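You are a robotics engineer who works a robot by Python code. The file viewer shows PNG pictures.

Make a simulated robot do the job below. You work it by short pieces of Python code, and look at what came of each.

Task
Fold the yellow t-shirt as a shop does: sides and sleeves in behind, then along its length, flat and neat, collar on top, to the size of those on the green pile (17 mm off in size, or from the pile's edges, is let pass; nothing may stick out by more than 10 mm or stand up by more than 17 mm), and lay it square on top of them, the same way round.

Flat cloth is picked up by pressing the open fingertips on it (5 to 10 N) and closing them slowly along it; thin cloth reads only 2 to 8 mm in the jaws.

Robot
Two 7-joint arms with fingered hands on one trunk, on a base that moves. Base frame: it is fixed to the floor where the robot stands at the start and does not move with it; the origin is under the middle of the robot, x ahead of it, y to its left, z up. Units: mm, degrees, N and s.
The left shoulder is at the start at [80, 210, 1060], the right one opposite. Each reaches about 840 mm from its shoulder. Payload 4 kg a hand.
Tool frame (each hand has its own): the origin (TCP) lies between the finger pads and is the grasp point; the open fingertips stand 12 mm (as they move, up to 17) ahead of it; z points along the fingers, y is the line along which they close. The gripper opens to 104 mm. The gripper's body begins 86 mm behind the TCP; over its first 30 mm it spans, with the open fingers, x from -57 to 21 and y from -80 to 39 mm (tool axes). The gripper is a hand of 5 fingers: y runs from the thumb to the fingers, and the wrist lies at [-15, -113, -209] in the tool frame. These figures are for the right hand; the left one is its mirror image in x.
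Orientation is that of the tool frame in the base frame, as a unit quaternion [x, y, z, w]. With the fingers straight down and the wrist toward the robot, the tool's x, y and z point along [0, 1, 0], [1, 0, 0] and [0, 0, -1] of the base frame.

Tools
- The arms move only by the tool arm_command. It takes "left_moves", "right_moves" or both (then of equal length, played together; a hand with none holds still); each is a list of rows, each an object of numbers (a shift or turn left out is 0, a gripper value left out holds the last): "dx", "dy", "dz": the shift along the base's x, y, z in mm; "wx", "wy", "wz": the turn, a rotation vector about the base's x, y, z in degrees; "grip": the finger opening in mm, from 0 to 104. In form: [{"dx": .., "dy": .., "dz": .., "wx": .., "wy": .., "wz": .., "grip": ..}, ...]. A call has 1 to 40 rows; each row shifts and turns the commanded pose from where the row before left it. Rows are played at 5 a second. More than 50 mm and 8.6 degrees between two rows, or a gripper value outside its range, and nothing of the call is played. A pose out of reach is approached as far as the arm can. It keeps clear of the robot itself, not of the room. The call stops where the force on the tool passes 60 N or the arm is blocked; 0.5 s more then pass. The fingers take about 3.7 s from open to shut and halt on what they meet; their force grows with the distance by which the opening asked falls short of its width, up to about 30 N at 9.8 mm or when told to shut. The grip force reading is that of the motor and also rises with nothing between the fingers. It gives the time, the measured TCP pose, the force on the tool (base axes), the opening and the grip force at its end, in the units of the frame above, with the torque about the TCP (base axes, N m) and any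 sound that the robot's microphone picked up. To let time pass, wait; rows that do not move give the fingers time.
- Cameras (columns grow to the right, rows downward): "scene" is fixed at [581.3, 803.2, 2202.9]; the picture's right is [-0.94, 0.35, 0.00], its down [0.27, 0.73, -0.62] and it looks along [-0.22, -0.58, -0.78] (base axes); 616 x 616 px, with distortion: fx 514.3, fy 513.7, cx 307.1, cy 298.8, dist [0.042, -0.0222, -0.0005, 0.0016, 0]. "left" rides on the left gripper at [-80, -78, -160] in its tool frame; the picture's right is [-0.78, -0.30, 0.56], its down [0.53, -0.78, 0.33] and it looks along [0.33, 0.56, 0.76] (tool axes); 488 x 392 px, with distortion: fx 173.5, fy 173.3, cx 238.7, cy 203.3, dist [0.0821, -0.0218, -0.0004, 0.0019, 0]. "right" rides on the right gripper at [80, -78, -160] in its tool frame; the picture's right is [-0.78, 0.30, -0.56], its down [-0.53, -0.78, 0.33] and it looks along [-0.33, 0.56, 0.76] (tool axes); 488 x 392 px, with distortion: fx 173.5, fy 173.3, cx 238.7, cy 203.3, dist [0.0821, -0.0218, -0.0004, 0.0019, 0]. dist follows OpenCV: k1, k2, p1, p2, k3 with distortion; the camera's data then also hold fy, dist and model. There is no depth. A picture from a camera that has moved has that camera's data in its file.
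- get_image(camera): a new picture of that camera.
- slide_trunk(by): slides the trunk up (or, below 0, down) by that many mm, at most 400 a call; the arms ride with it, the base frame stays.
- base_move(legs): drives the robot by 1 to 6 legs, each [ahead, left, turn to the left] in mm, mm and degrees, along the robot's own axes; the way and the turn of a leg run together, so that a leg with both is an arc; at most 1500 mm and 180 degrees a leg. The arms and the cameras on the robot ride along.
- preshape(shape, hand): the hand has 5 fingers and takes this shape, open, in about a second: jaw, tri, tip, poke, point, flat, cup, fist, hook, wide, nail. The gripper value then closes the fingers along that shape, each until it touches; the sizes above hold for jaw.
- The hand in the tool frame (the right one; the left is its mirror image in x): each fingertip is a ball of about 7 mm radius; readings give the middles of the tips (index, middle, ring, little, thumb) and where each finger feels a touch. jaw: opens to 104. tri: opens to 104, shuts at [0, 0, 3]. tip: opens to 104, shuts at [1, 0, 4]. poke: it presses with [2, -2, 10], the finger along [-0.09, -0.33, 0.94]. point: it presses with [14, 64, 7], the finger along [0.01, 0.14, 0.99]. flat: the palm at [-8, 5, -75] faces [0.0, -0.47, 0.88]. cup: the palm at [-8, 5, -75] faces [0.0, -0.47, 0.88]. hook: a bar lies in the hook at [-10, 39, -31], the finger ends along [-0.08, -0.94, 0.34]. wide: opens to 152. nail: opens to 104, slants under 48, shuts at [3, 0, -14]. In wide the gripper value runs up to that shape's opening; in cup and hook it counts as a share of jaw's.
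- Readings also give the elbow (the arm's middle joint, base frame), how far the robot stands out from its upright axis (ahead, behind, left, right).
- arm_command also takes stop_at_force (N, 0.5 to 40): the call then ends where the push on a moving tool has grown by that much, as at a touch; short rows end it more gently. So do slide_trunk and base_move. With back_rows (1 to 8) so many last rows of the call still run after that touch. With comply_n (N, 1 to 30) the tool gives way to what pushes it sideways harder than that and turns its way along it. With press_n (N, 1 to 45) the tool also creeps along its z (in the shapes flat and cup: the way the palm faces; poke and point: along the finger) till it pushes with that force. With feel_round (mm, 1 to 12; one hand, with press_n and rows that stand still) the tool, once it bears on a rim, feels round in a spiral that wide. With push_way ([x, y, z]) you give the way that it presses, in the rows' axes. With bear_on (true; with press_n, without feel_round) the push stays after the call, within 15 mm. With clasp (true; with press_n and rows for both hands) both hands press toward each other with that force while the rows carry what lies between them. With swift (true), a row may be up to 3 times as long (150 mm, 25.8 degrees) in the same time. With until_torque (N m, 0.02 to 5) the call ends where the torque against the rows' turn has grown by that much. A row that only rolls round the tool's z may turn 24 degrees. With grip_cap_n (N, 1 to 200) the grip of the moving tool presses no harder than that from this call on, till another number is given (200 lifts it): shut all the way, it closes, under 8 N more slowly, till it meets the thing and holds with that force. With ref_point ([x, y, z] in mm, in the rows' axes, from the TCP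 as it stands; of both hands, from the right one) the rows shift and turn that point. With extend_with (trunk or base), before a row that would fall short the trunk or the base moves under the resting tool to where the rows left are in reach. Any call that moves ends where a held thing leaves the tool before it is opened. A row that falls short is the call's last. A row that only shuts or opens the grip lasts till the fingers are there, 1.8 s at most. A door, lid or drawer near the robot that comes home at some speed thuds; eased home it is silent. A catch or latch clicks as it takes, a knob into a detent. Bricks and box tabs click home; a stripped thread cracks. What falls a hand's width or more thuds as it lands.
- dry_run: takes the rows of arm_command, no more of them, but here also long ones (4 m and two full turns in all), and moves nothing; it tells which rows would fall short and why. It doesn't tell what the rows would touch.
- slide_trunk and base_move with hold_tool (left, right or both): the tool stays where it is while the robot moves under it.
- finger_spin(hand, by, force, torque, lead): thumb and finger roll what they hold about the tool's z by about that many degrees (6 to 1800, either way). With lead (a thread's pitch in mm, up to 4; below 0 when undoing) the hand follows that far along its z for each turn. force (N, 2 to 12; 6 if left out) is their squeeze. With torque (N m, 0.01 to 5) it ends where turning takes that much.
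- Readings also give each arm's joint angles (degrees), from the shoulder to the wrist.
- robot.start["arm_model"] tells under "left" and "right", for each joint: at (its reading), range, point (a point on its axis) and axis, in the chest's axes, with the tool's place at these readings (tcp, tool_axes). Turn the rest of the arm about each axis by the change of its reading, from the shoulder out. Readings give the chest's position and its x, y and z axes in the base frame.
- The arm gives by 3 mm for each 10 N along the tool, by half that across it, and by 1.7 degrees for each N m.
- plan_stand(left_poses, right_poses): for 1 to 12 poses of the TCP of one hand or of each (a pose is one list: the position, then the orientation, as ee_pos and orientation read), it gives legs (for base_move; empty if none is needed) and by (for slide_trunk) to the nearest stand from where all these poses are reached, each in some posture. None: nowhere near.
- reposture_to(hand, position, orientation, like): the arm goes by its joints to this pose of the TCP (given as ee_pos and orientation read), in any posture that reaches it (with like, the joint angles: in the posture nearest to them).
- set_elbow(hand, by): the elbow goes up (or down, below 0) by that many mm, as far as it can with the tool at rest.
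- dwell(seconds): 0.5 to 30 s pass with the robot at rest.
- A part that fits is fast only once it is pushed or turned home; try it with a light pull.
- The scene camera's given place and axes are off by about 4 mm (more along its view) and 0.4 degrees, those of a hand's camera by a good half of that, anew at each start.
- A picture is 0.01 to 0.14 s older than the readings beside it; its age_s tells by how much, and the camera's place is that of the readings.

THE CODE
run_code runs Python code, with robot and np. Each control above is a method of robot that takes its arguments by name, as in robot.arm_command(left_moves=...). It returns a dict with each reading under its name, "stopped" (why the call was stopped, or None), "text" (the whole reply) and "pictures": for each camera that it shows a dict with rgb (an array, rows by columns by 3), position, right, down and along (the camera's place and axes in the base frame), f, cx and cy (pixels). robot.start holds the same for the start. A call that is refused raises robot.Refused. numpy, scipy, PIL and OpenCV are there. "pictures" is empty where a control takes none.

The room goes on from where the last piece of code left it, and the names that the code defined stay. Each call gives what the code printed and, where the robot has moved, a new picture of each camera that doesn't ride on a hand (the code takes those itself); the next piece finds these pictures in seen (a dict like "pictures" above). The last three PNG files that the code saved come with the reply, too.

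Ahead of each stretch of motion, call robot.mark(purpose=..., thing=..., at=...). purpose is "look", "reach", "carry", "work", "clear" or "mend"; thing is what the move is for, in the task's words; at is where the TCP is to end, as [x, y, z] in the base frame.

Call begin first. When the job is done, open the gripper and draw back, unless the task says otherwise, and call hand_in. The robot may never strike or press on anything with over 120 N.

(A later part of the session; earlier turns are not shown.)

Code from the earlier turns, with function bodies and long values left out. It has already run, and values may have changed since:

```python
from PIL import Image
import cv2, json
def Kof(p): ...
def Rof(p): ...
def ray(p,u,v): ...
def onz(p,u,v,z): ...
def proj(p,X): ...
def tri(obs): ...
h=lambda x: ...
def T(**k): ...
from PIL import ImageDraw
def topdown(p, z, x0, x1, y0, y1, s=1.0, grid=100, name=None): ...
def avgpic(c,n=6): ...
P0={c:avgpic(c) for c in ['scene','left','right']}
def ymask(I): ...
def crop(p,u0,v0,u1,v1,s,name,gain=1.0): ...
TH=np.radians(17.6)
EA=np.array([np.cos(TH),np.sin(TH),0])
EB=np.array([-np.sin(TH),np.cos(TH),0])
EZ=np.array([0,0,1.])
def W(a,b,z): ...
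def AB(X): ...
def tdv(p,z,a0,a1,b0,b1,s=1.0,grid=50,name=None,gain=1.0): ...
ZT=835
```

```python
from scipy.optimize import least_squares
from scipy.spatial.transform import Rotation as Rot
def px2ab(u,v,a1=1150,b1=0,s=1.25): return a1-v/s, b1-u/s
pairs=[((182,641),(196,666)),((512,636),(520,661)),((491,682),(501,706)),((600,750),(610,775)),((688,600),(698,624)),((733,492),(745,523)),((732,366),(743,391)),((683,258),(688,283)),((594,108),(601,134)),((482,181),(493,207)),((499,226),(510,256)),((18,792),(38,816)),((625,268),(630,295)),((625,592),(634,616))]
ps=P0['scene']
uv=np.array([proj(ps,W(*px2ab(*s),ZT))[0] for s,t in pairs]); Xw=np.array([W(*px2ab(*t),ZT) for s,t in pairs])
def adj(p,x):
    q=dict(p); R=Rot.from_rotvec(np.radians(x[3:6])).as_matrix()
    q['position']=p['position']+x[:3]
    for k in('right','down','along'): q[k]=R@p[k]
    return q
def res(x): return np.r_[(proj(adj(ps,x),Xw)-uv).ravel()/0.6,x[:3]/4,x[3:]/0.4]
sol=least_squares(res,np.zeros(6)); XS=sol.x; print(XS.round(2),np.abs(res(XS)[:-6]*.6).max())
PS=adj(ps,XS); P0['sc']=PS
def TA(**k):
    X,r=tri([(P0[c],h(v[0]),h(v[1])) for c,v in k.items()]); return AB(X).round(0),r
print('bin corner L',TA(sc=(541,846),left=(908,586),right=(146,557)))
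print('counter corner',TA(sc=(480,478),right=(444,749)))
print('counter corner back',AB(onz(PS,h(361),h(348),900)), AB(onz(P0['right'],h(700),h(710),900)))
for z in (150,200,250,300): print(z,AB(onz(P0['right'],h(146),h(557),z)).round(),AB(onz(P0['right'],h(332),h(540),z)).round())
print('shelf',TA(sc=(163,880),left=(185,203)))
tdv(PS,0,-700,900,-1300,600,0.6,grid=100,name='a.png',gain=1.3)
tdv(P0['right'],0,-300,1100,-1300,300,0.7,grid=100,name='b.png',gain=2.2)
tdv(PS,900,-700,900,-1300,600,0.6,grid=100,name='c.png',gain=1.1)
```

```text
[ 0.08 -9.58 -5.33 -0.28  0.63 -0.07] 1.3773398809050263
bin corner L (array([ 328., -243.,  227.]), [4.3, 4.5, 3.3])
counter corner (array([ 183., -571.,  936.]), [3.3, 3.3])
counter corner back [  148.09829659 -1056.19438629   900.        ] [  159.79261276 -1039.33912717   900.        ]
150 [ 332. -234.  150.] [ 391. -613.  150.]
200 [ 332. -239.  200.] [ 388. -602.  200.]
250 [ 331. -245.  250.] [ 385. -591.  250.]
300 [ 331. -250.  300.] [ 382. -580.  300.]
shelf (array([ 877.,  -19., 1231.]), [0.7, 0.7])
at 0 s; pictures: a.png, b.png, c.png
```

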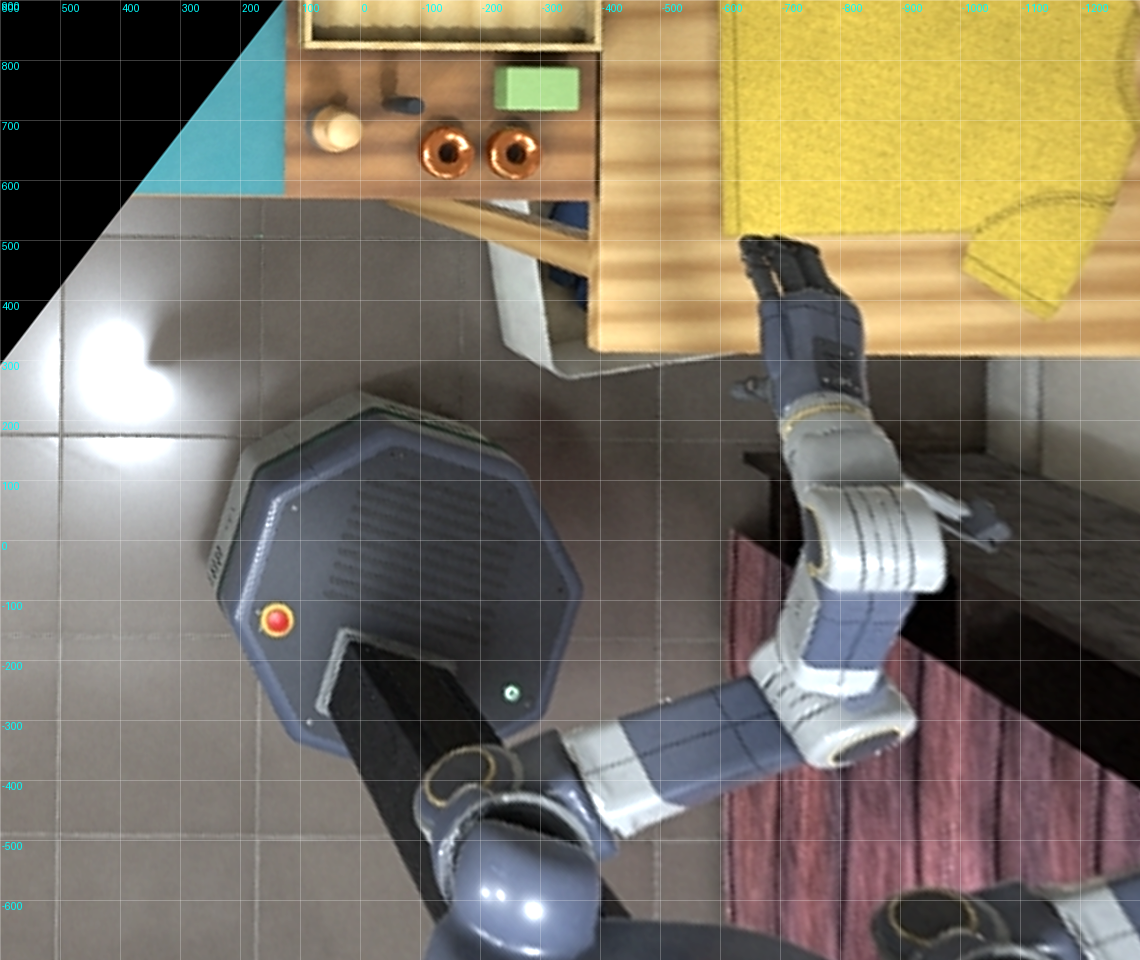

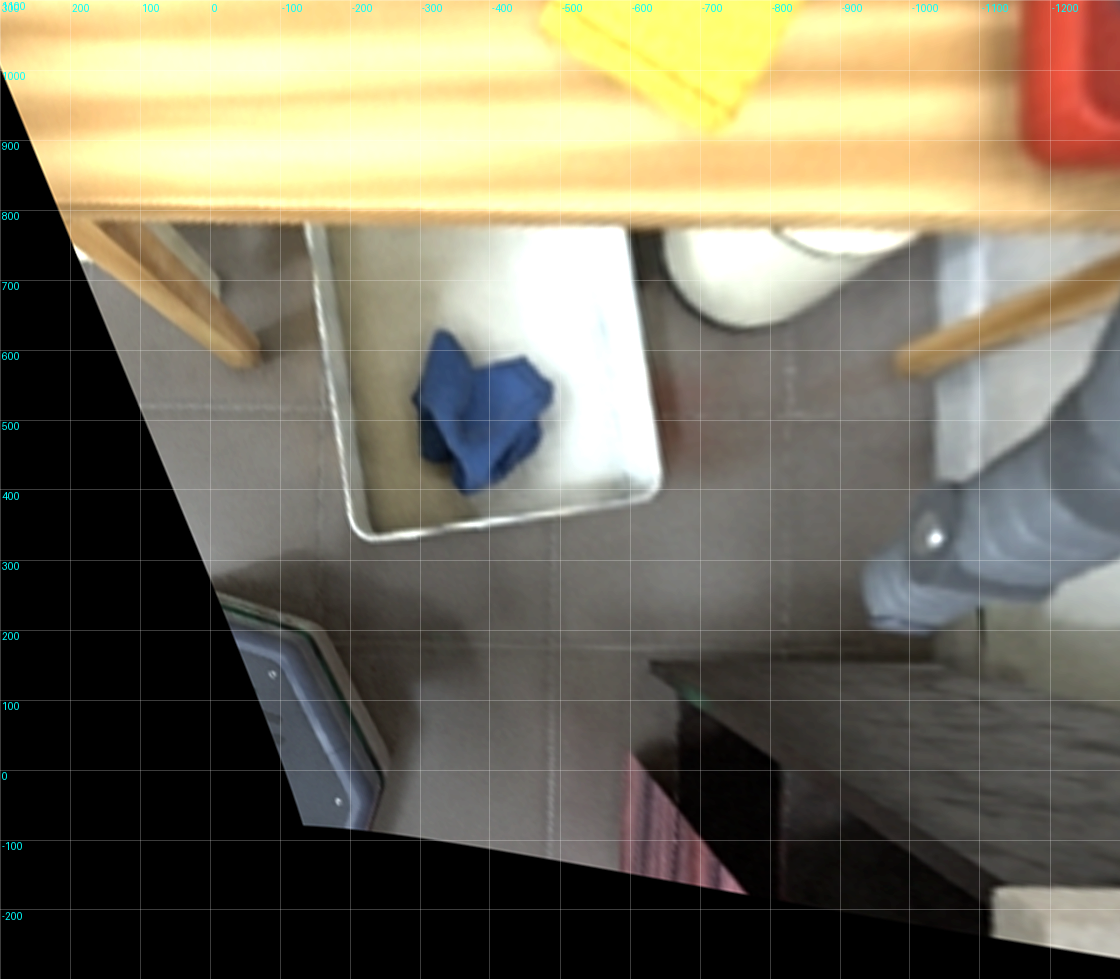

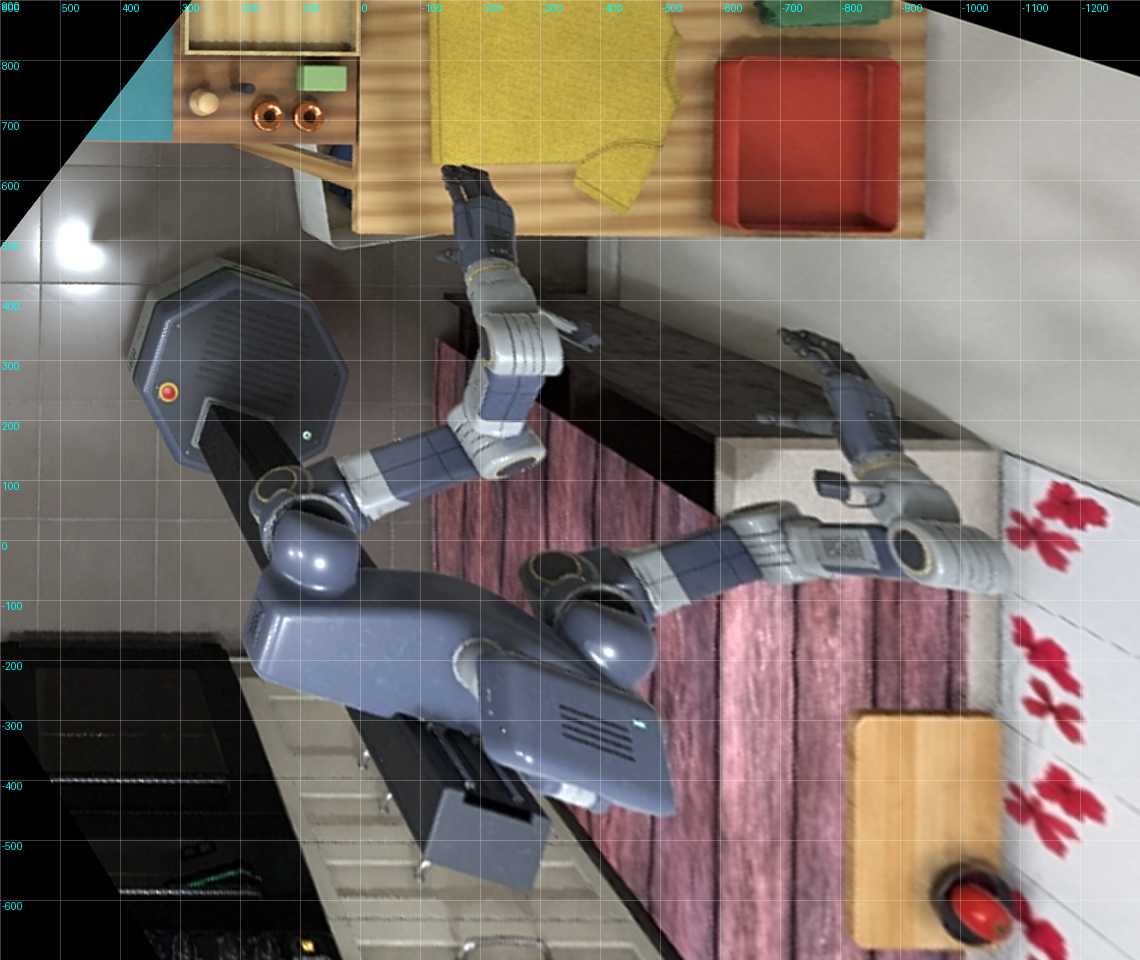

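```python
crop(P0['scene'],0,270,60,350,12,'a.png',1.6)
crop(P0['scene'],190,350,450,510,5,'b.png',1.5)
X,r=tri([(PS,10.3-.5,283.6-.5),(P0['right'],292-.5,160-.5)]);print(AB(X),r)
X,r=tri([(PS,35-.5,317-.5),(P0['right'],261.5-.5,146.5-.5)]);print(AB(X),r)
A=tdv(P0['right'],870,780,1100,-1000,-650,2,name=None,gain=1.9);B=tdv(PS,870,780,1100,-1000,-650,2,name=None,gain=1.5)
I=Image.new('RGB',(A.width*2,A.height));I.paste(A,(0,0));I.paste(B,(A.width,0));I.save('c.png')
qd=Rot.from_matrix(np.array([EB,EA,-EZ]).T).as_quat()
for pt in [(955,-825,900),(1030,-900,900),(1015,-440,845)]:
    print(robot.plan_stand(right_poses=[list(W(*pt))+list(qd)])['text'])
```

```text
[ 874.44855784 -915.49227403  869.12546066] [2.1, 2.1]
[ 859.68551624 -732.69552783  863.96088771] [2.1, 2.1]
legs: None
by: None
legs: None
by: None
legs: None
by: None
at 0 s; pictures: scene, a.png, b.png, c.png
```

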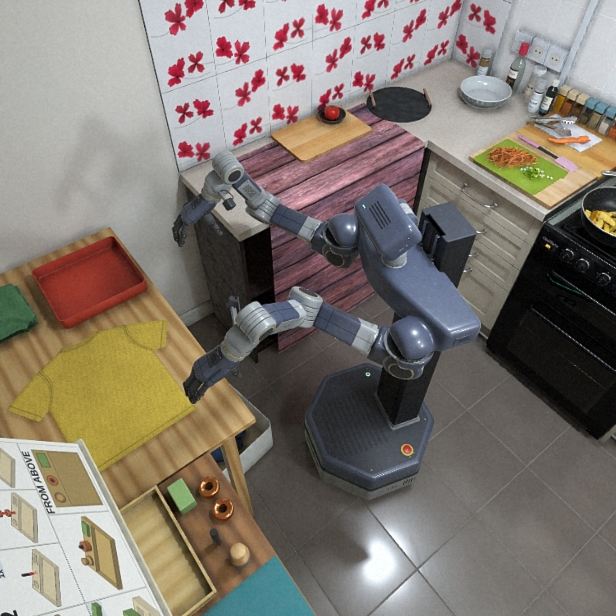

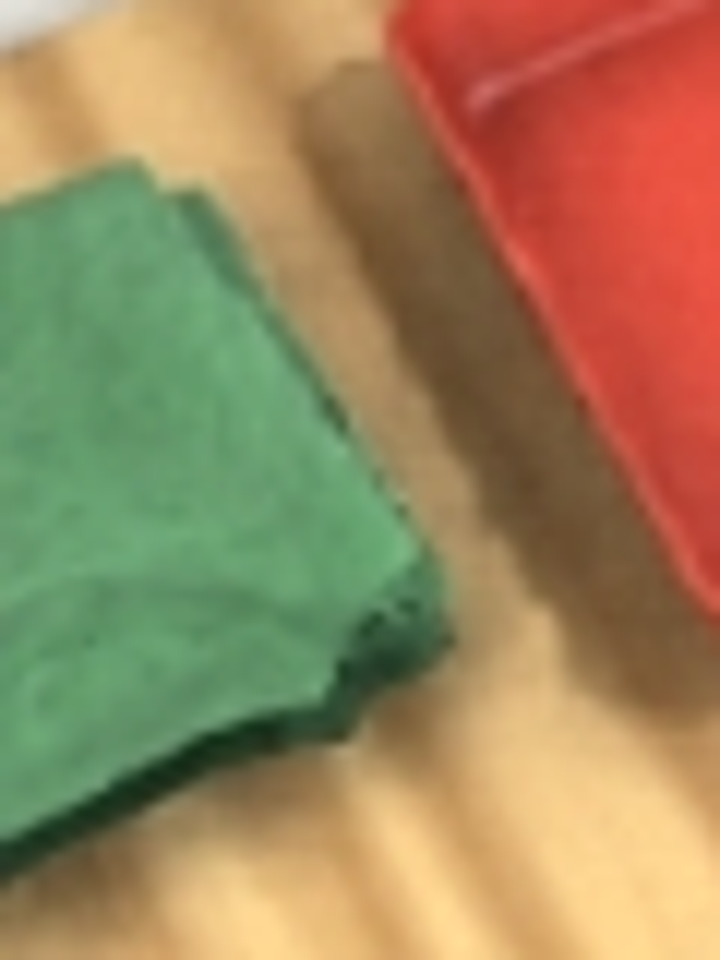

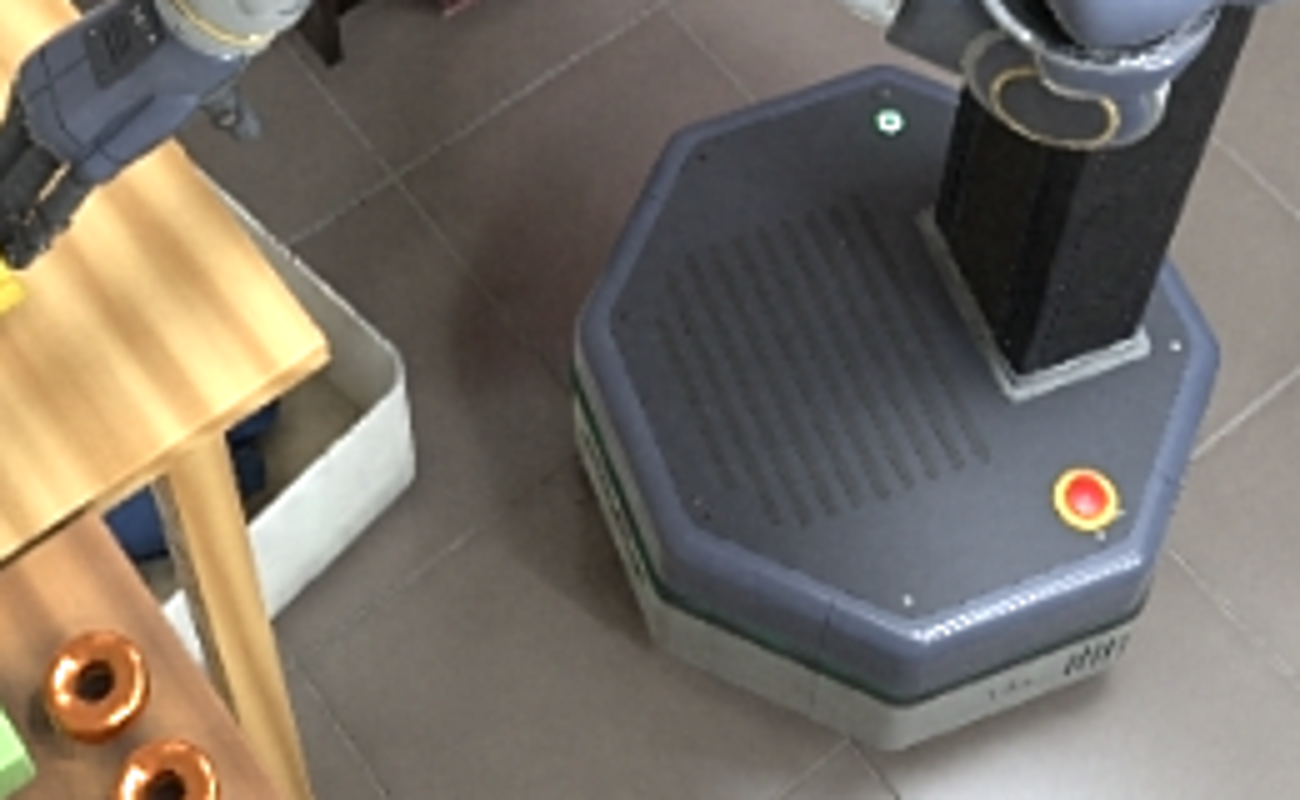

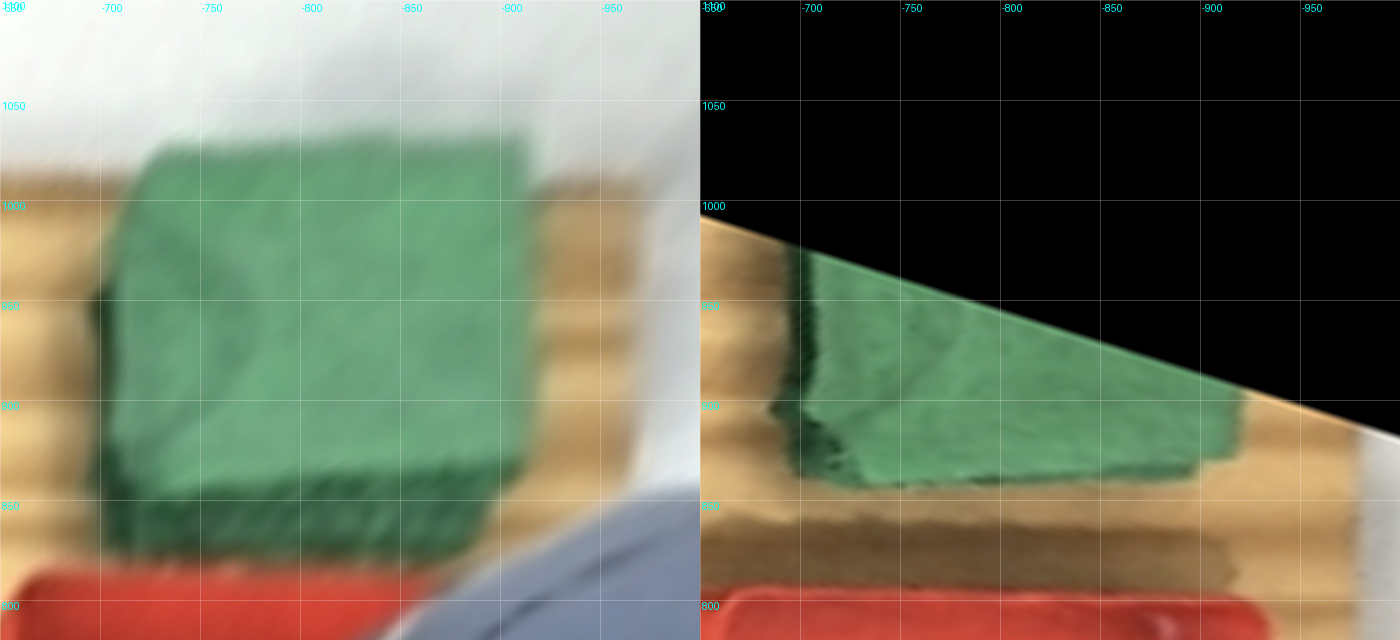

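```python
c2=lambda u,v:(190+u/5-.5,350+v/5-.5)
for z in (140,170,200):
    V=np.array([onz(PS,*c2(*q),z) for q in [(880,65),(672,133),(578,325),(660,575),(912,665),(1143,580),(1220,350)]]); print(z,V[:,:2].round().tolist())
print('floor',[onz(PS,*c2(*q),15).round() for q in [(655,640),(890,750),(1145,650)]])
print('bin bottom',AB(onz(PS,*c2(412,480),0)),AB(onz(PS,*c2(270,620),0)))
for z in (200,230,260): print('rim',z,[AB(onz(PS,*c2(*q),z)).round() for q in [(403,380),(395,350),(220,185),(250,522)]])
AM=robot.start['arm_model']
def fk(side,q,full=False):
    m=AM[side]; R=np.eye(3); t=np.zeros(3); pts=[]; axs=[]
    for i in range(7):
        p=np.array(m['point'][i]); ax=np.array(m['axis'][i]); ax=ax/np.linalg.norm(ax)
        pts.append(R@p+t); axs.append(R@ax)
        Ri=Rot.from_rotvec(ax*np.radians(q[i]-m['at'][i])).as_matrix()
        t=R@(p-Ri@p)+t; R=R@Ri
    T=R@np.array(m['tcp'])+t; Rt=R@np.array(m['tool_axes']).T
    return (T,Rt,np.array(pts),np.array(axs)) if full else (T,Rt)
for s in('left','right'):
    T,Rt,pts,axs=fk(s,AM[s]['at'],True)
    print(s,np.linalg.norm(pts[3]-pts[1]),np.linalg.norm(pts[5]-pts[3]),Rt.T@(pts[5]-T),Rt.T@axs[6])
    q=list(AM[s]['at']); 
    for e in (2,10,20,30,40):
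        q[3]=e; T,Rt,pts,axs=fk(s,q,True); print(e,np.linalg.norm(pts[5]-pts[1]))
```

```text
140 [[-136.0, -306.0], [73.0, -304.0], [220.0, -155.0], [234.0, 75.0], [72.0, 211.0], [-133.0, 213.0], [-292.0, 56.0]]
170 [[-126.0, -290.0], [81.0, -288.0], [226.0, -141.0], [239.0, 86.0], [80.0, 220.0], [-123.0, 221.0], [-279.0, 67.0]]
200 [[-115.0, -274.0], [88.0, -272.0], [231.0, -127.0], [244.0, 96.0], [87.0, 228.0], [-112.0, 230.0], [-266.0, 78.0]]
floor [array([237.,  82.,  15.]), array([ 88., 233.,  15.]), array([-149.,  231.,   15.])]
bin bottom [ 329.16615642 -240.36882884    0.        ] [ 497.89830184 -213.14807559    0.        ]
rim 200 [array([ 327., -241.,  200.]), array([ 317., -267.,  200.]), array([ 348., -488.,  200.]), array([ 494., -217.,  200.])]
rim 230 [array([ 334., -228.,  230.]), array([ 324., -254.,  230.]), array([ 355., -472.,  230.]), array([ 499., -205.,  230.])]
rim 260 [array([ 341., -216.,  260.]), array([ 331., -241.,  260.]), array([ 361., -456.,  260.]), array([ 503., -193.,  260.])]
left 300.68465208586883 300.6468027436846 [  15.00864 -113.41472 -209.20334] [ 3.62000896e-05 -6.01795929e-01 -7.98659077e-01]
2 599.2037021878276
10 594.2184768480478
20 583.9200813392096
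30 569.177701450691
40 550.1035355967311
right 300.6745250266474 300.651359551225 [ -14.98984 -113.54137 -209.1572 ] [-4.21016449e-05  6.01859665e-01  7.98612752e-01]
2 599.1942918747487
10 594.2059310749553
20 583.9037039467694
30 569.1576170695338
40 550.0798970690116
at 0 s; pictures: none, as the robot has not moved
```

```python
def Rtool(yaw=0,pitch=0,roll=0):
    # table frame: yaw about z; pitch>0: fingers lean forward (about tool x); roll about tool y
    R0=np.array([EB,EA,-EZ]).T
    return Rot.from_euler('z',yaw,degrees=True).as_matrix()@R0@Rot.from_euler('y',roll,degrees=True).as_matrix()@Rot.from_euler('x',-pitch,degrees=True).as_matrix()
def pose(pt,R): return [float(x) for x in list(W(*pt))+list(Rot.from_matrix(R).as_quat())]
def showplan(**k):
    r=robot.plan_stand(**k); L=r['legs']
    if L is None: return None
    x,y,hd=-2.3,2.4,0.2
    for l in L:
        c,s=np.cos(np.radians(hd)),np.sin(np.radians(hd)); x+=c*l[0]-s*l[1]; y+=s*l[0]+c*l[1]; hd+=l[2]
    return L,r['by'],AB([x,y,0])[:2].round(),round(hd-17.6,1)
for pt in [(700,-440,845),(800,-440,845),(850,-440,845),(900,-440,845),(950,-440,845),(942,-160,845),(800,-700,900),(860,-720,900)]:
    print(pt,'R',showplan(right_poses=[pose(pt,Rtool())]),'L',showplan(left_poses=[pose(pt,Rtool())]))
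for pt in [(870,-810,900),(945,-720,900),(945,-810,900),(945,-910,900)]:
    print(pt,'R',showplan(right_poses=[pose(pt,Rtool(-30,55))]),'L',showplan(left_poses=[pose(pt,Rtool(-30,55))]))
```

```text
(700, -440, 845) R ([[150.0, 75.0, 0.0]], 0.0, array([164.,  30.]), -17.4) L ([[75.0, -225.0, 0.0], [0.0, 0.0, -30.0]], 0.0, array([   3., -234.]), -47.4)
(800, -440, 845) R ([[225.0, 150.0, 0.0], [0.0, 0.0, 15.0]], 0.0, array([258.,  79.]), -2.4) L ([[75.0, -225.0, 0.0], [0.0, 0.0, -60.0]], 0.0, array([   3., -234.]), -77.4)
(850, -440, 845) R ([[225.0, 150.0, 0.0], [0.0, 0.0, 30.0]], 0.0, array([258.,  79.]), 12.6) L ([[225.0, 150.0, 0.0], [0.0, 0.0, -90.0]], 0.0, array([258.,  79.]), -107.4)
(900, -440, 845) R ([[225.0, 150.0, 0.0], [0.0, 0.0, 30.0]], 0.0, array([258.,  79.]), 12.6) L ([[225.0, 150.0, 0.0], [0.0, 0.0, -90.0]], 0.0, array([258.,  79.]), -107.4)
(950, -440, 845) R ([[225.0, 150.0, 0.0], [0.0, 0.0, 30.0]], 0.0, array([258.,  79.]), 12.6) L ([[225.0, 150.0, 0.0], [0.0, 0.0, -90.0]], 0.0, array([258.,  79.]), -107.4)
(942, -160, 845) R ([[300.0, 300.0, 0.0]], 0.0, array([375., 200.]), -17.4) L ([[225.0, 150.0, 0.0], [0.0, 0.0, -30.0]], 0.0, array([258.,  79.]), -47.4)
(800, -700, 900) R None L None
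(860, -720, 900) R None L None
(870, -810, 900) R None L None
(945, -720, 900) R None L None
(945, -810, 900) R None L None
(945, -910, 900) R None L None
at 0 s; pictures: scene
```

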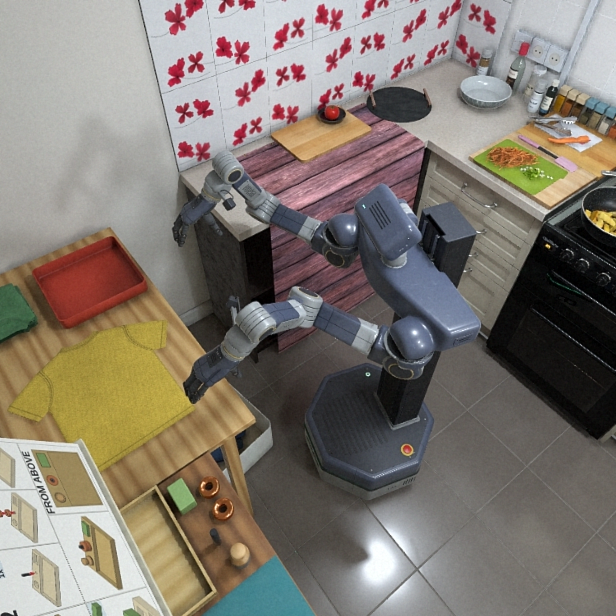

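```python
from scipy.interpolate import PchipInterpolator, CubicSpline
from scipy.spatial.transform import RotationSpline, Slerp
S=dict(robot.start)
def upd(r):
    global S
    for k,v in r.items():
        if k!='pictures': S[k]=v
    return r
def cur(side): return AB(S[side+'_ee_pos']), Rot.from_quat(S[side+'_orientation']).as_matrix()
def show(r=None,sides=('left','right')):
    if r is not None: upd(r); print('stopped:',r.get('stopped'),'t',r.get('time'))
    for s in sides:
        p,R=cur(s)
        print(s,'tcp',p.round(1),'z_ax',AB(R[:,2]).round(2),'y_ax',AB(R[:,1]).round(2),'F',AB(S[s+'_wrist_force']).round(1),'open',S[s+'_opening'],'gf',S[s+'_finger_force'],'elbow',AB(S[s+'_elbow']).round(),'q',S[s+'_joint angles'])
    x,y,hd=S['robot x, y, heading']; print('base',AB([x,y,0])[:2].round(),round(hd-17.6,1),'chest z',S['chest position'][2])
def path(side,wps,start=None):
    # wps: list of (nrows,(a,b,z),R or None,grip or None)
    p0,R0=start if start else cur(side)
    t=[0];Pp=[np.array(p0,float)];Rs=[R0];G=[None]
    for w in wps:
        t.append(t[-1]+w[0]);Pp.append(np.array(w[1],float) if w[1] is not None else Pp[-1]);Rs.append(w[2] if len(w)>2 and w[2] is not None else Rs[-1]);G.append(w[3] if len(w)>3 else None)
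    n=t[-1]; tt=np.arange(n+1)
    pos=PchipInterpolator(t,np.array(Pp))(tt) if len(t)>2 else np.array([Pp[0]+(Pp[1]-Pp[0])*(0.5*k/n+0.5*(3*(k/n)**2-2*(k/n)**3)) for k in tt])
    rot=Slerp(t,Rot.from_matrix(np.array(Rs)))(tt)
    grips=[None]*(n+1)
    for i in range(1,len(t)):
        if G[i] is not None: grips[t[i-1]+1]=G[i]
    return pos,rot,grips
def torows(pos,rot,grips):
    rows=[]
    for k in range(1,len(pos)):
        d=W(*(pos[k]-pos[k-1])); w=np.degrees((rot[k]*rot[k-1].inv()).as_rotvec())
        r=dict(dx=d[0],dy=d[1],dz=d[2],wx=w[0],wy=w[1],wz=w[2]); r={a:round(float(b),3) for a,b in r.items()}
        if grips[k] is not None: r['grip']=float(grips[k])
        rows.append(r)
    return rows
def mk(left=None,right=None):
    k={}
    if left: k['left_moves']=torows(*path('left',left))
    if right: k['right_moves']=torows(*path('right',right))
    for n,rows in k.items():
        print(n,len(rows),'max step',round(max(np.linalg.norm([r['dx'],r['dy'],r['dz']]) for r in rows),1),round(max(np.linalg.norm([r['wx'],r['wy'],r['wz']]) for r in rows),1))
    return k
def mark(purpose,thing,pt): robot.mark(purpose=purpose,thing=thing,at=[round(float(x),1) for x in W(*pt)])
k=mk(left=[(10,(400,90,1080),Rtool(0))],right=[(10,(345,-420,780),Rtool(10.6),70)])
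r=robot.dry_run(**k); print(r['text']); print([x for x in r.keys()])
```

```text
left_moves 10 max step 28.2 1.8
right_moves 10 max step 44.3 2.8
every row is in reach
left fingertips at the last pose, as now bent (base frame): [[409.0, 220.0, 1077.0], [405.0, 236.0, 1076.0], [401.0, 253.0, 1080.0], [394.0, 266.0, 1099.0], [296.0, 190.0, 1078.0]]
right fingertips at the last pose, as now bent (base frame): [[503.0, -262.0, 778.0], [512.0, -277.0, 777.0], [520.0, -292.0, 781.0], [525.0, -306.0, 800.0], [403.0, -323.0, 779.0]]
['stopped', 'text', 'every row is in reach', 'left fingertips at the last pose, as now bent (base frame)', 'right fingertips at the last pose, as now bent (base frame)', 'pictures']
at 0 s; pictures: scene
```

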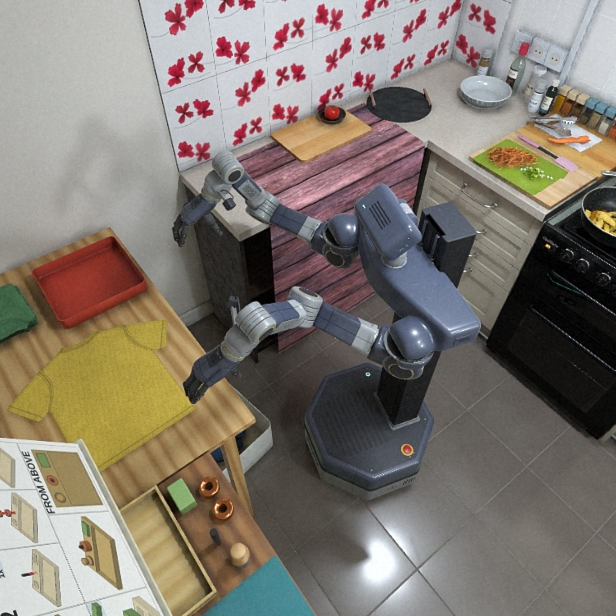

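```python
k=mk(left=[(10,(400,90,1080),Rtool(0))],right=[(10,(345,-405,780),Rtool(10.6),70)])
mark('reach','laundry bin that is in the way',(345,-405,780))
show(robot.arm_command(**k))
```

```text
left_moves 10 max step 28.2 1.8
right_moves 10 max step 44.6 2.8
stopped: None t 3.2
left tcp [ 398.5   91.6 1080.3] z_ax [ 0.  0. -1.] y_ax [ 1. -0.  0.] F [ 0.2 -1.3 -2.4] open 103.7 gf 0.1 elbow [ 231. -109. 1089.] q [-53.0, 98.9, 28.2, 117.2, -98.8, -115.9, -49.1]
right tcp [ 344.3 -403.5  780.6] z_ax [-0.  0. -1.] y_ax [ 0.98  0.18 -0.  ] F [-0.2 -1.2  0.5] open 70.2 gf 0.1 elbow [ -35. -441.  857.] q [79.9, 48.4, -74.3, 109.2, 60.2, -77.9, -12.4]
base [-1.  3.] -17.4 chest z 1060.2
at 3 s; pictures: scene
```

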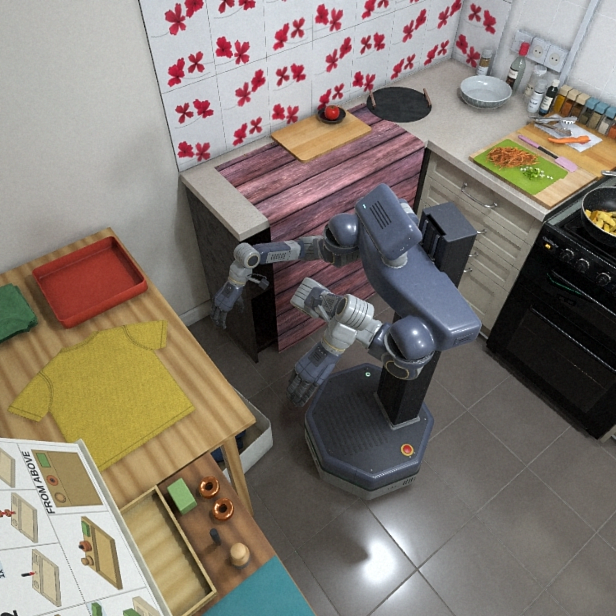

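```python
P1={c:avgpic(c,3) for c in ['left','right']}
mark('reach','laundry bin that is in the way',(345,-405,380))
show(robot.slide_trunk(by=-400))
P2={c:avgpic(c,3) for c in ['left','right']}
def big(p,name,s=2,gain=1.0):
    a=np.clip(p['rgb']*float(gain),0,255).astype(np.uint8); Image.fromarray(a).resize((a.shape[1]*s,a.shape[0]*s),Image.BICUBIC).save(name)
big(P1['right'],'a.png',2,1.6);big(P2['right'],'b.png',2,1.6);big(P2['left'],'c.png',2,1.2)
```

```text
stopped: None t 8.7
left tcp [398.7  92.4 681.2] z_ax [ 0.  0. -1.] y_ax [ 1. -0.  0.] F [-0.2 -0.9 -2.3] open 103.7 gf 0.0 elbow [ 227. -110.  692.] q [-53.4, 99.4, 28.6, 116.9, -99.1, -115.2, -49.0]
right tcp [ 343.5 -403.4  381.8] z_ax [-0.  0. -1.] y_ax [ 0.98  0.18 -0.  ] F [-0.4 -1.   2. ] open 70.2 gf 0.0 elbow [ -35. -442.  458.] q [79.8, 48.8, -74.2, 109.2, 60.5, -78.0, -12.2]
base [-1.  3.] -17.4 chest z 659.8
at 9 s; pictures: scene, a.png, b.png, c.png
```

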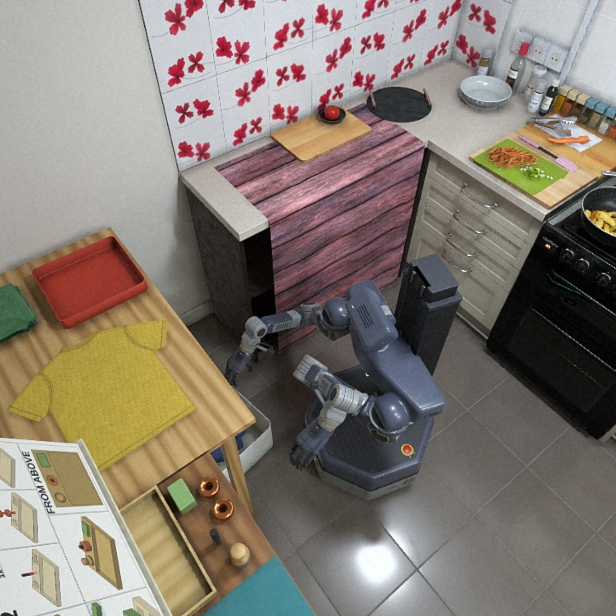

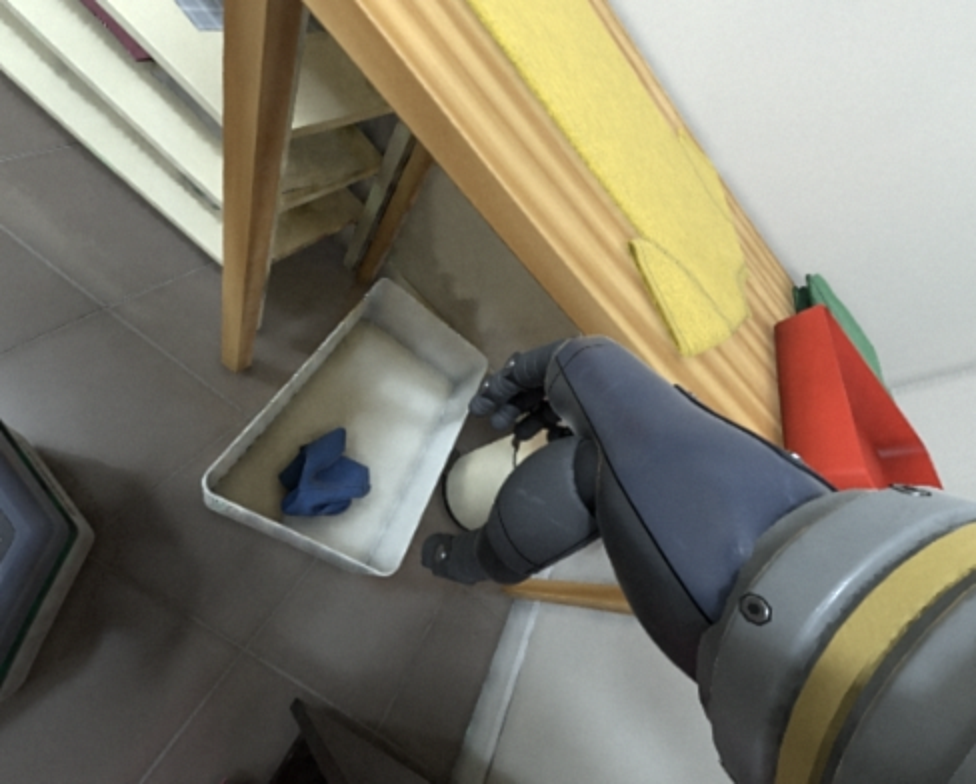

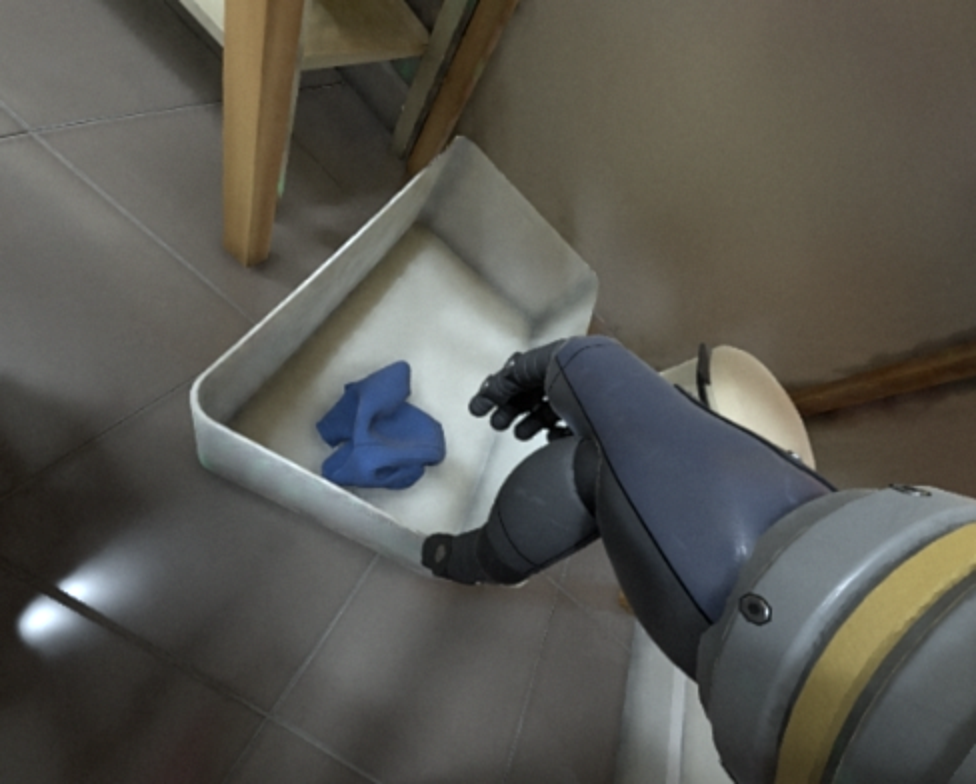

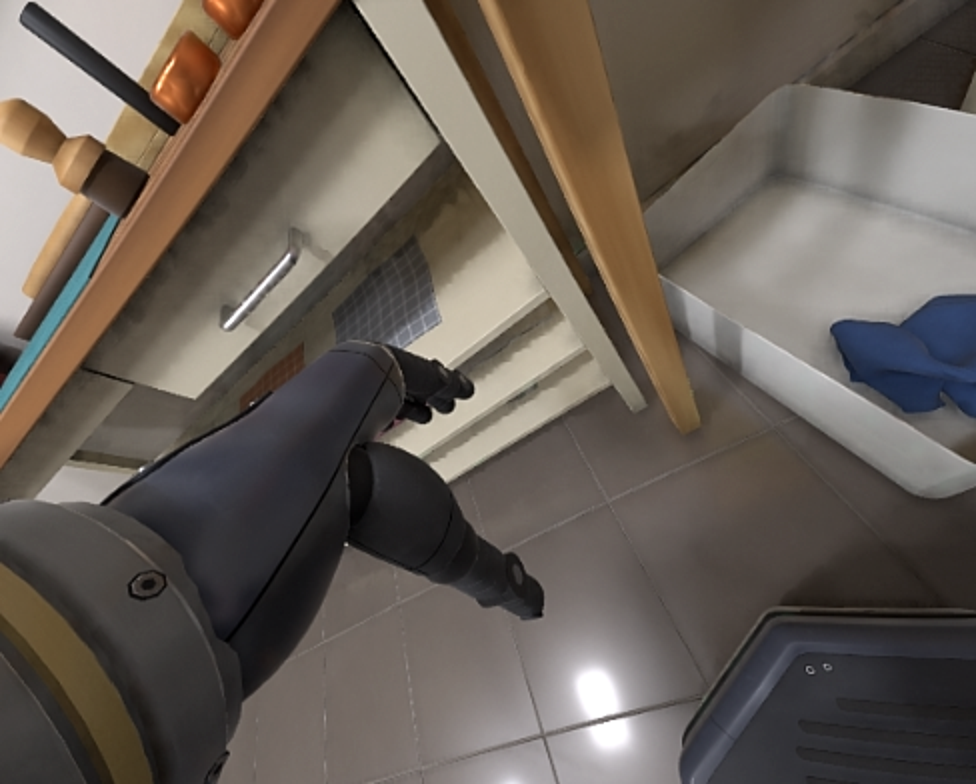

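```python
def TT(*obs):
    X,r=tri([(p,h(u),h(v)) for p,u,v in obs]); return AB(X).round(0),r
print('FL',TT((P1['right'],205,485),(P2['right'],195,392),(P0['right'],146,556)))
print('BL',TT((P1['right'],384,280),(P2['right'],460,137)))
print('BR',TT((P1['right'],487,361),(P2['right'],598,277),(P2['left'],792,86)))
print('FR',TT((P1['right'],388,574),(P0['right'],331,541)))
print('leg',AB(onz(P2['right'],h(250),h(265),0)),AB(onz(P2['left'],h(690),h(433),0)))
ims=[tdv(p,190,250,1150,-900,0,0.72,gain=1.6) for p in (P1['right'],P2['right'])]
I=Image.new('RGB',(ims[0].width*2,ims[0].height));I.paste(ims[0],(0,0));I.paste(ims[1],(ims[0].width,0));I.save('a.png')
ims=[tdv(p,0,250,1250,-1100,50,0.6,gain=2) for p in (P1['right'],P2['left'])]
I=Image.new('RGB',(ims[0].width*2,ims[0].height));I.paste(ims[0],(0,0));I.paste(ims[1],(ims[0].width,0));I.save('b.png')
```

```text
FL (array([ 331., -241.,  218.]), [2.4, 1.0, 1.8])
BL (array([ 938., -144.,  199.]), [2.5, 2.5])
BR (array([ 966., -498.,  222.]), [5.9, 4.3, 4.5])
FR (array([ 390., -614.,  133.]), [1.2, 1.2])
leg [578.8427213  -69.57486842   0.        ] [566.03862223 -55.04080456   0.        ]
at 9 s; pictures: a.png, b.png
```

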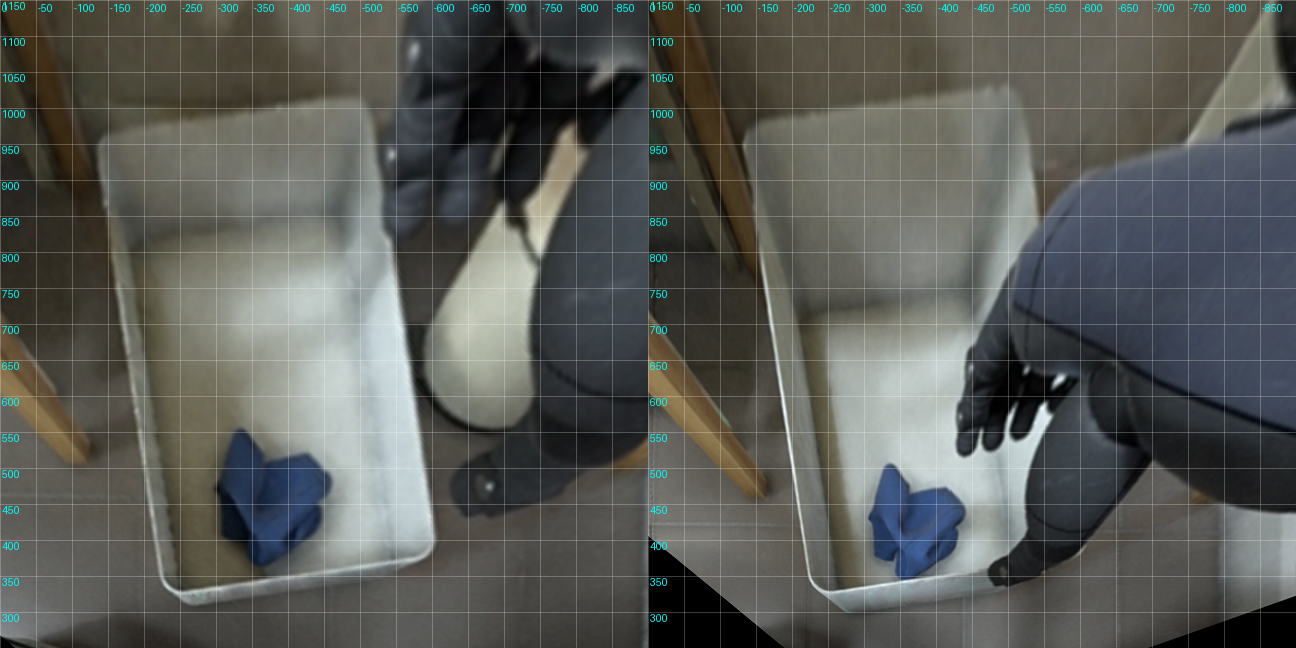

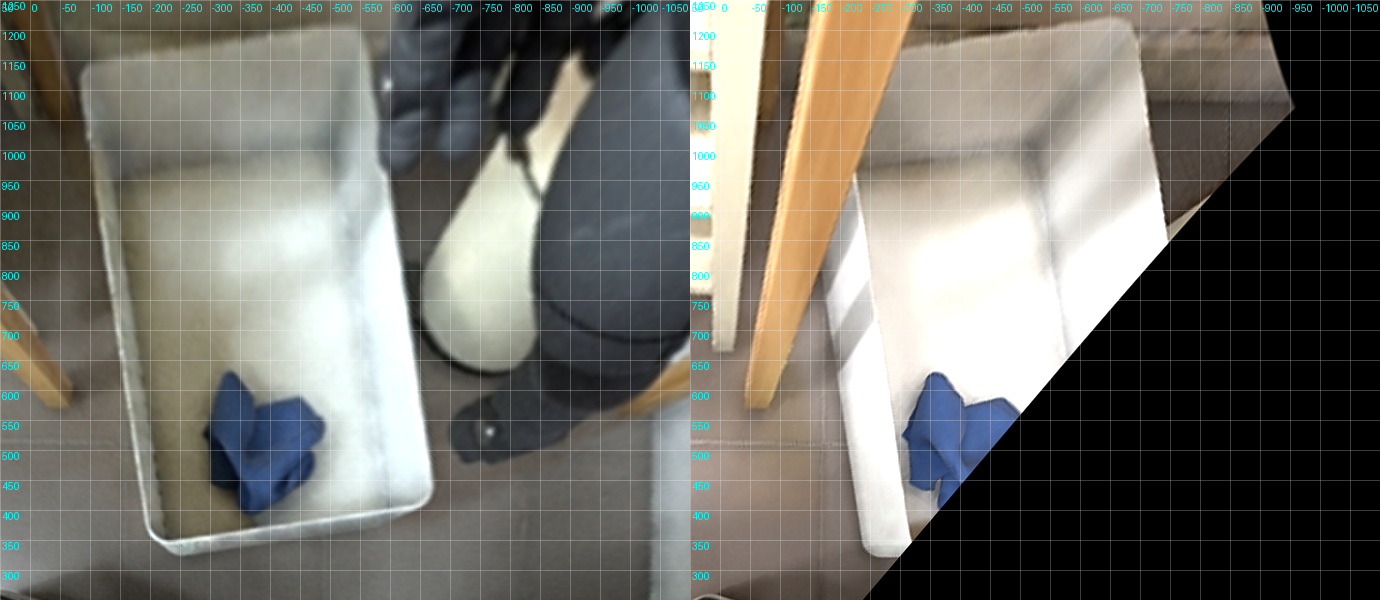

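```python
mark('reach','laundry bin that is in the way',(372,-418,178))
show(robot.arm_command(**mk(right=[(4,(366,-418,245),None),(3,(372,-418,178),None)])),['right'])
mark('work','laundry bin that is in the way',(415,-410,178))
show(robot.arm_command(**mk(right=[(9,(415,-410,178),None)]),stop_at_force=15),['right'])
print(S['text'][-700:])
p=avgpic('right',2);big(p,'a.png',2,1.6)
```

```text
right_moves 7 max step 40.5 0.0
stopped: None t 11.1
right tcp [ 372.4 -418.4  177.2] z_ax [-0.  0. -1.] y_ax [ 0.98  0.18 -0.  ] F [ 0.2 -0.4  0. ] open 70.2 gf 0.1 elbow [ -27. -381.  406.] q [79.9, 32.5, -86.3, 79.6, 53.1, -51.1, -35.1]
base [-1.  3.] -17.4 chest z 659.9
right_moves 9 max step 6.0 0.0
stopped: None t 13.5
right tcp [ 414.8 -410.   178. ] z_ax [-0.  0. -1.] y_ax [ 0.98  0.18 -0.  ] F [-1.4 -1.3 -0.8] open 66.6 gf 0.0 elbow [  10. -396.  414.] q [66.8, 35.5, -80.6, 73.7, 52.9, -48.5, -29.8]
base [-1.  3.] -17.4 chest z 659.9
wrist_force: [-0.9, -1.7, -0.8]
right_moment: [0.09, 0.05, 0.18]
right_opening: 66.6
right_finger_force: 0.0
right_shape: jaw
right_fingertips: [[6.3, 42.4, 4.0], [-10.1, 42.3, 3.8], [-26.4, 43.2, 0.5], [-42.9, 44.4, -14.0], [-0.9, -39.9, 2.3]]
right_touch: [-, -, -, -, [-0.4, -33.0, 3.1]]
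right_joint angles: [66.8, 35.5, -80.6, 73.7, 52.9, -48.5, -29.8]
right_elbow: [129.0, -375.0, 414.0]
right joints allow a turn about the tool's z of: [180.0, -90.0]
trunk travel left (down, up): [-35.0, 805.0]
robot x, y, heading: [-2.3, 2.4, 0.2]
stands out: [590.0, 270.0, 300.0, 440.0]
chest position: [1.5, -0.7, 659.9]
chest axes: [[1.0, 0.0002, -0.0022], [-0.0002, 1.0, 0.0011], [0.0022, -0.0011, 1.0]]
at 14 s; pictures: scene, a.png
```

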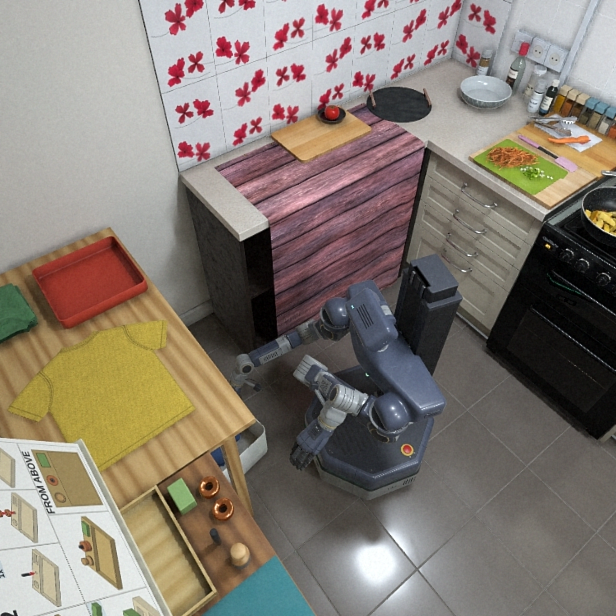

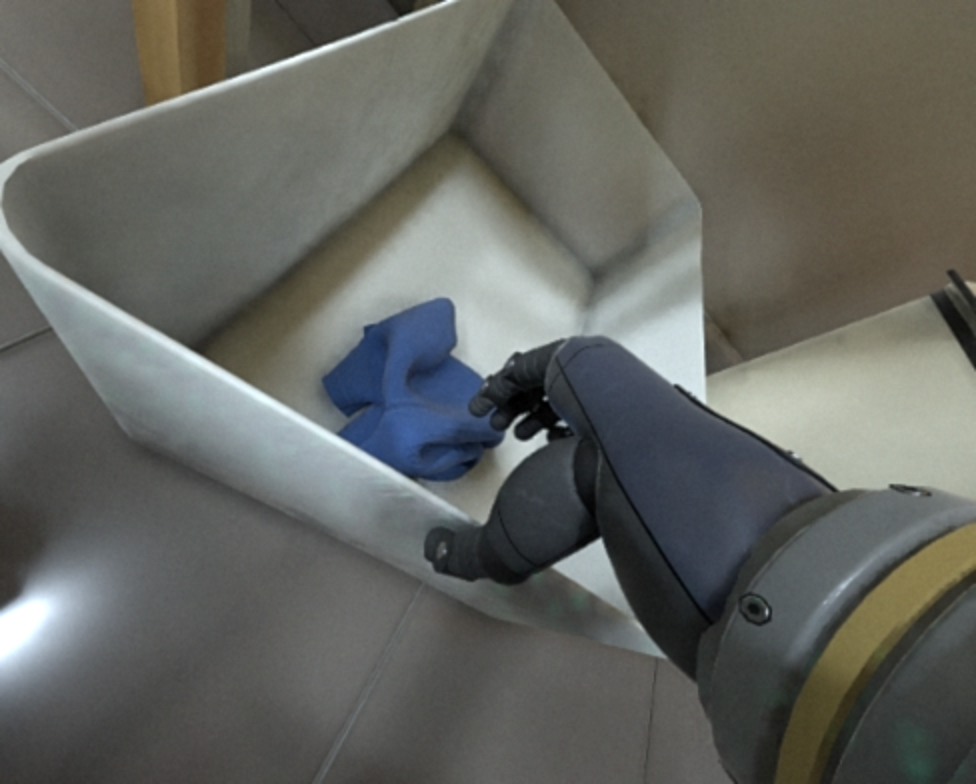

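```python
def scene(n=4):
    return adj(avgpic('scene',n),XS)
ps1=scene()
tdv(ps1,0,-1000,1100,-1100,1300,0.55,grid=100,name='a.png',gain=1.4)
tdv(P0['left'],0,-300,1100,-600,1300,0.55,grid=100,name='b.png',gain=1.4)
tdv(p,205,300,1150,-800,0,1,gain=1.5,name='c.png')
```

```text
at 14 s; pictures: a.png, b.png, c.png
```

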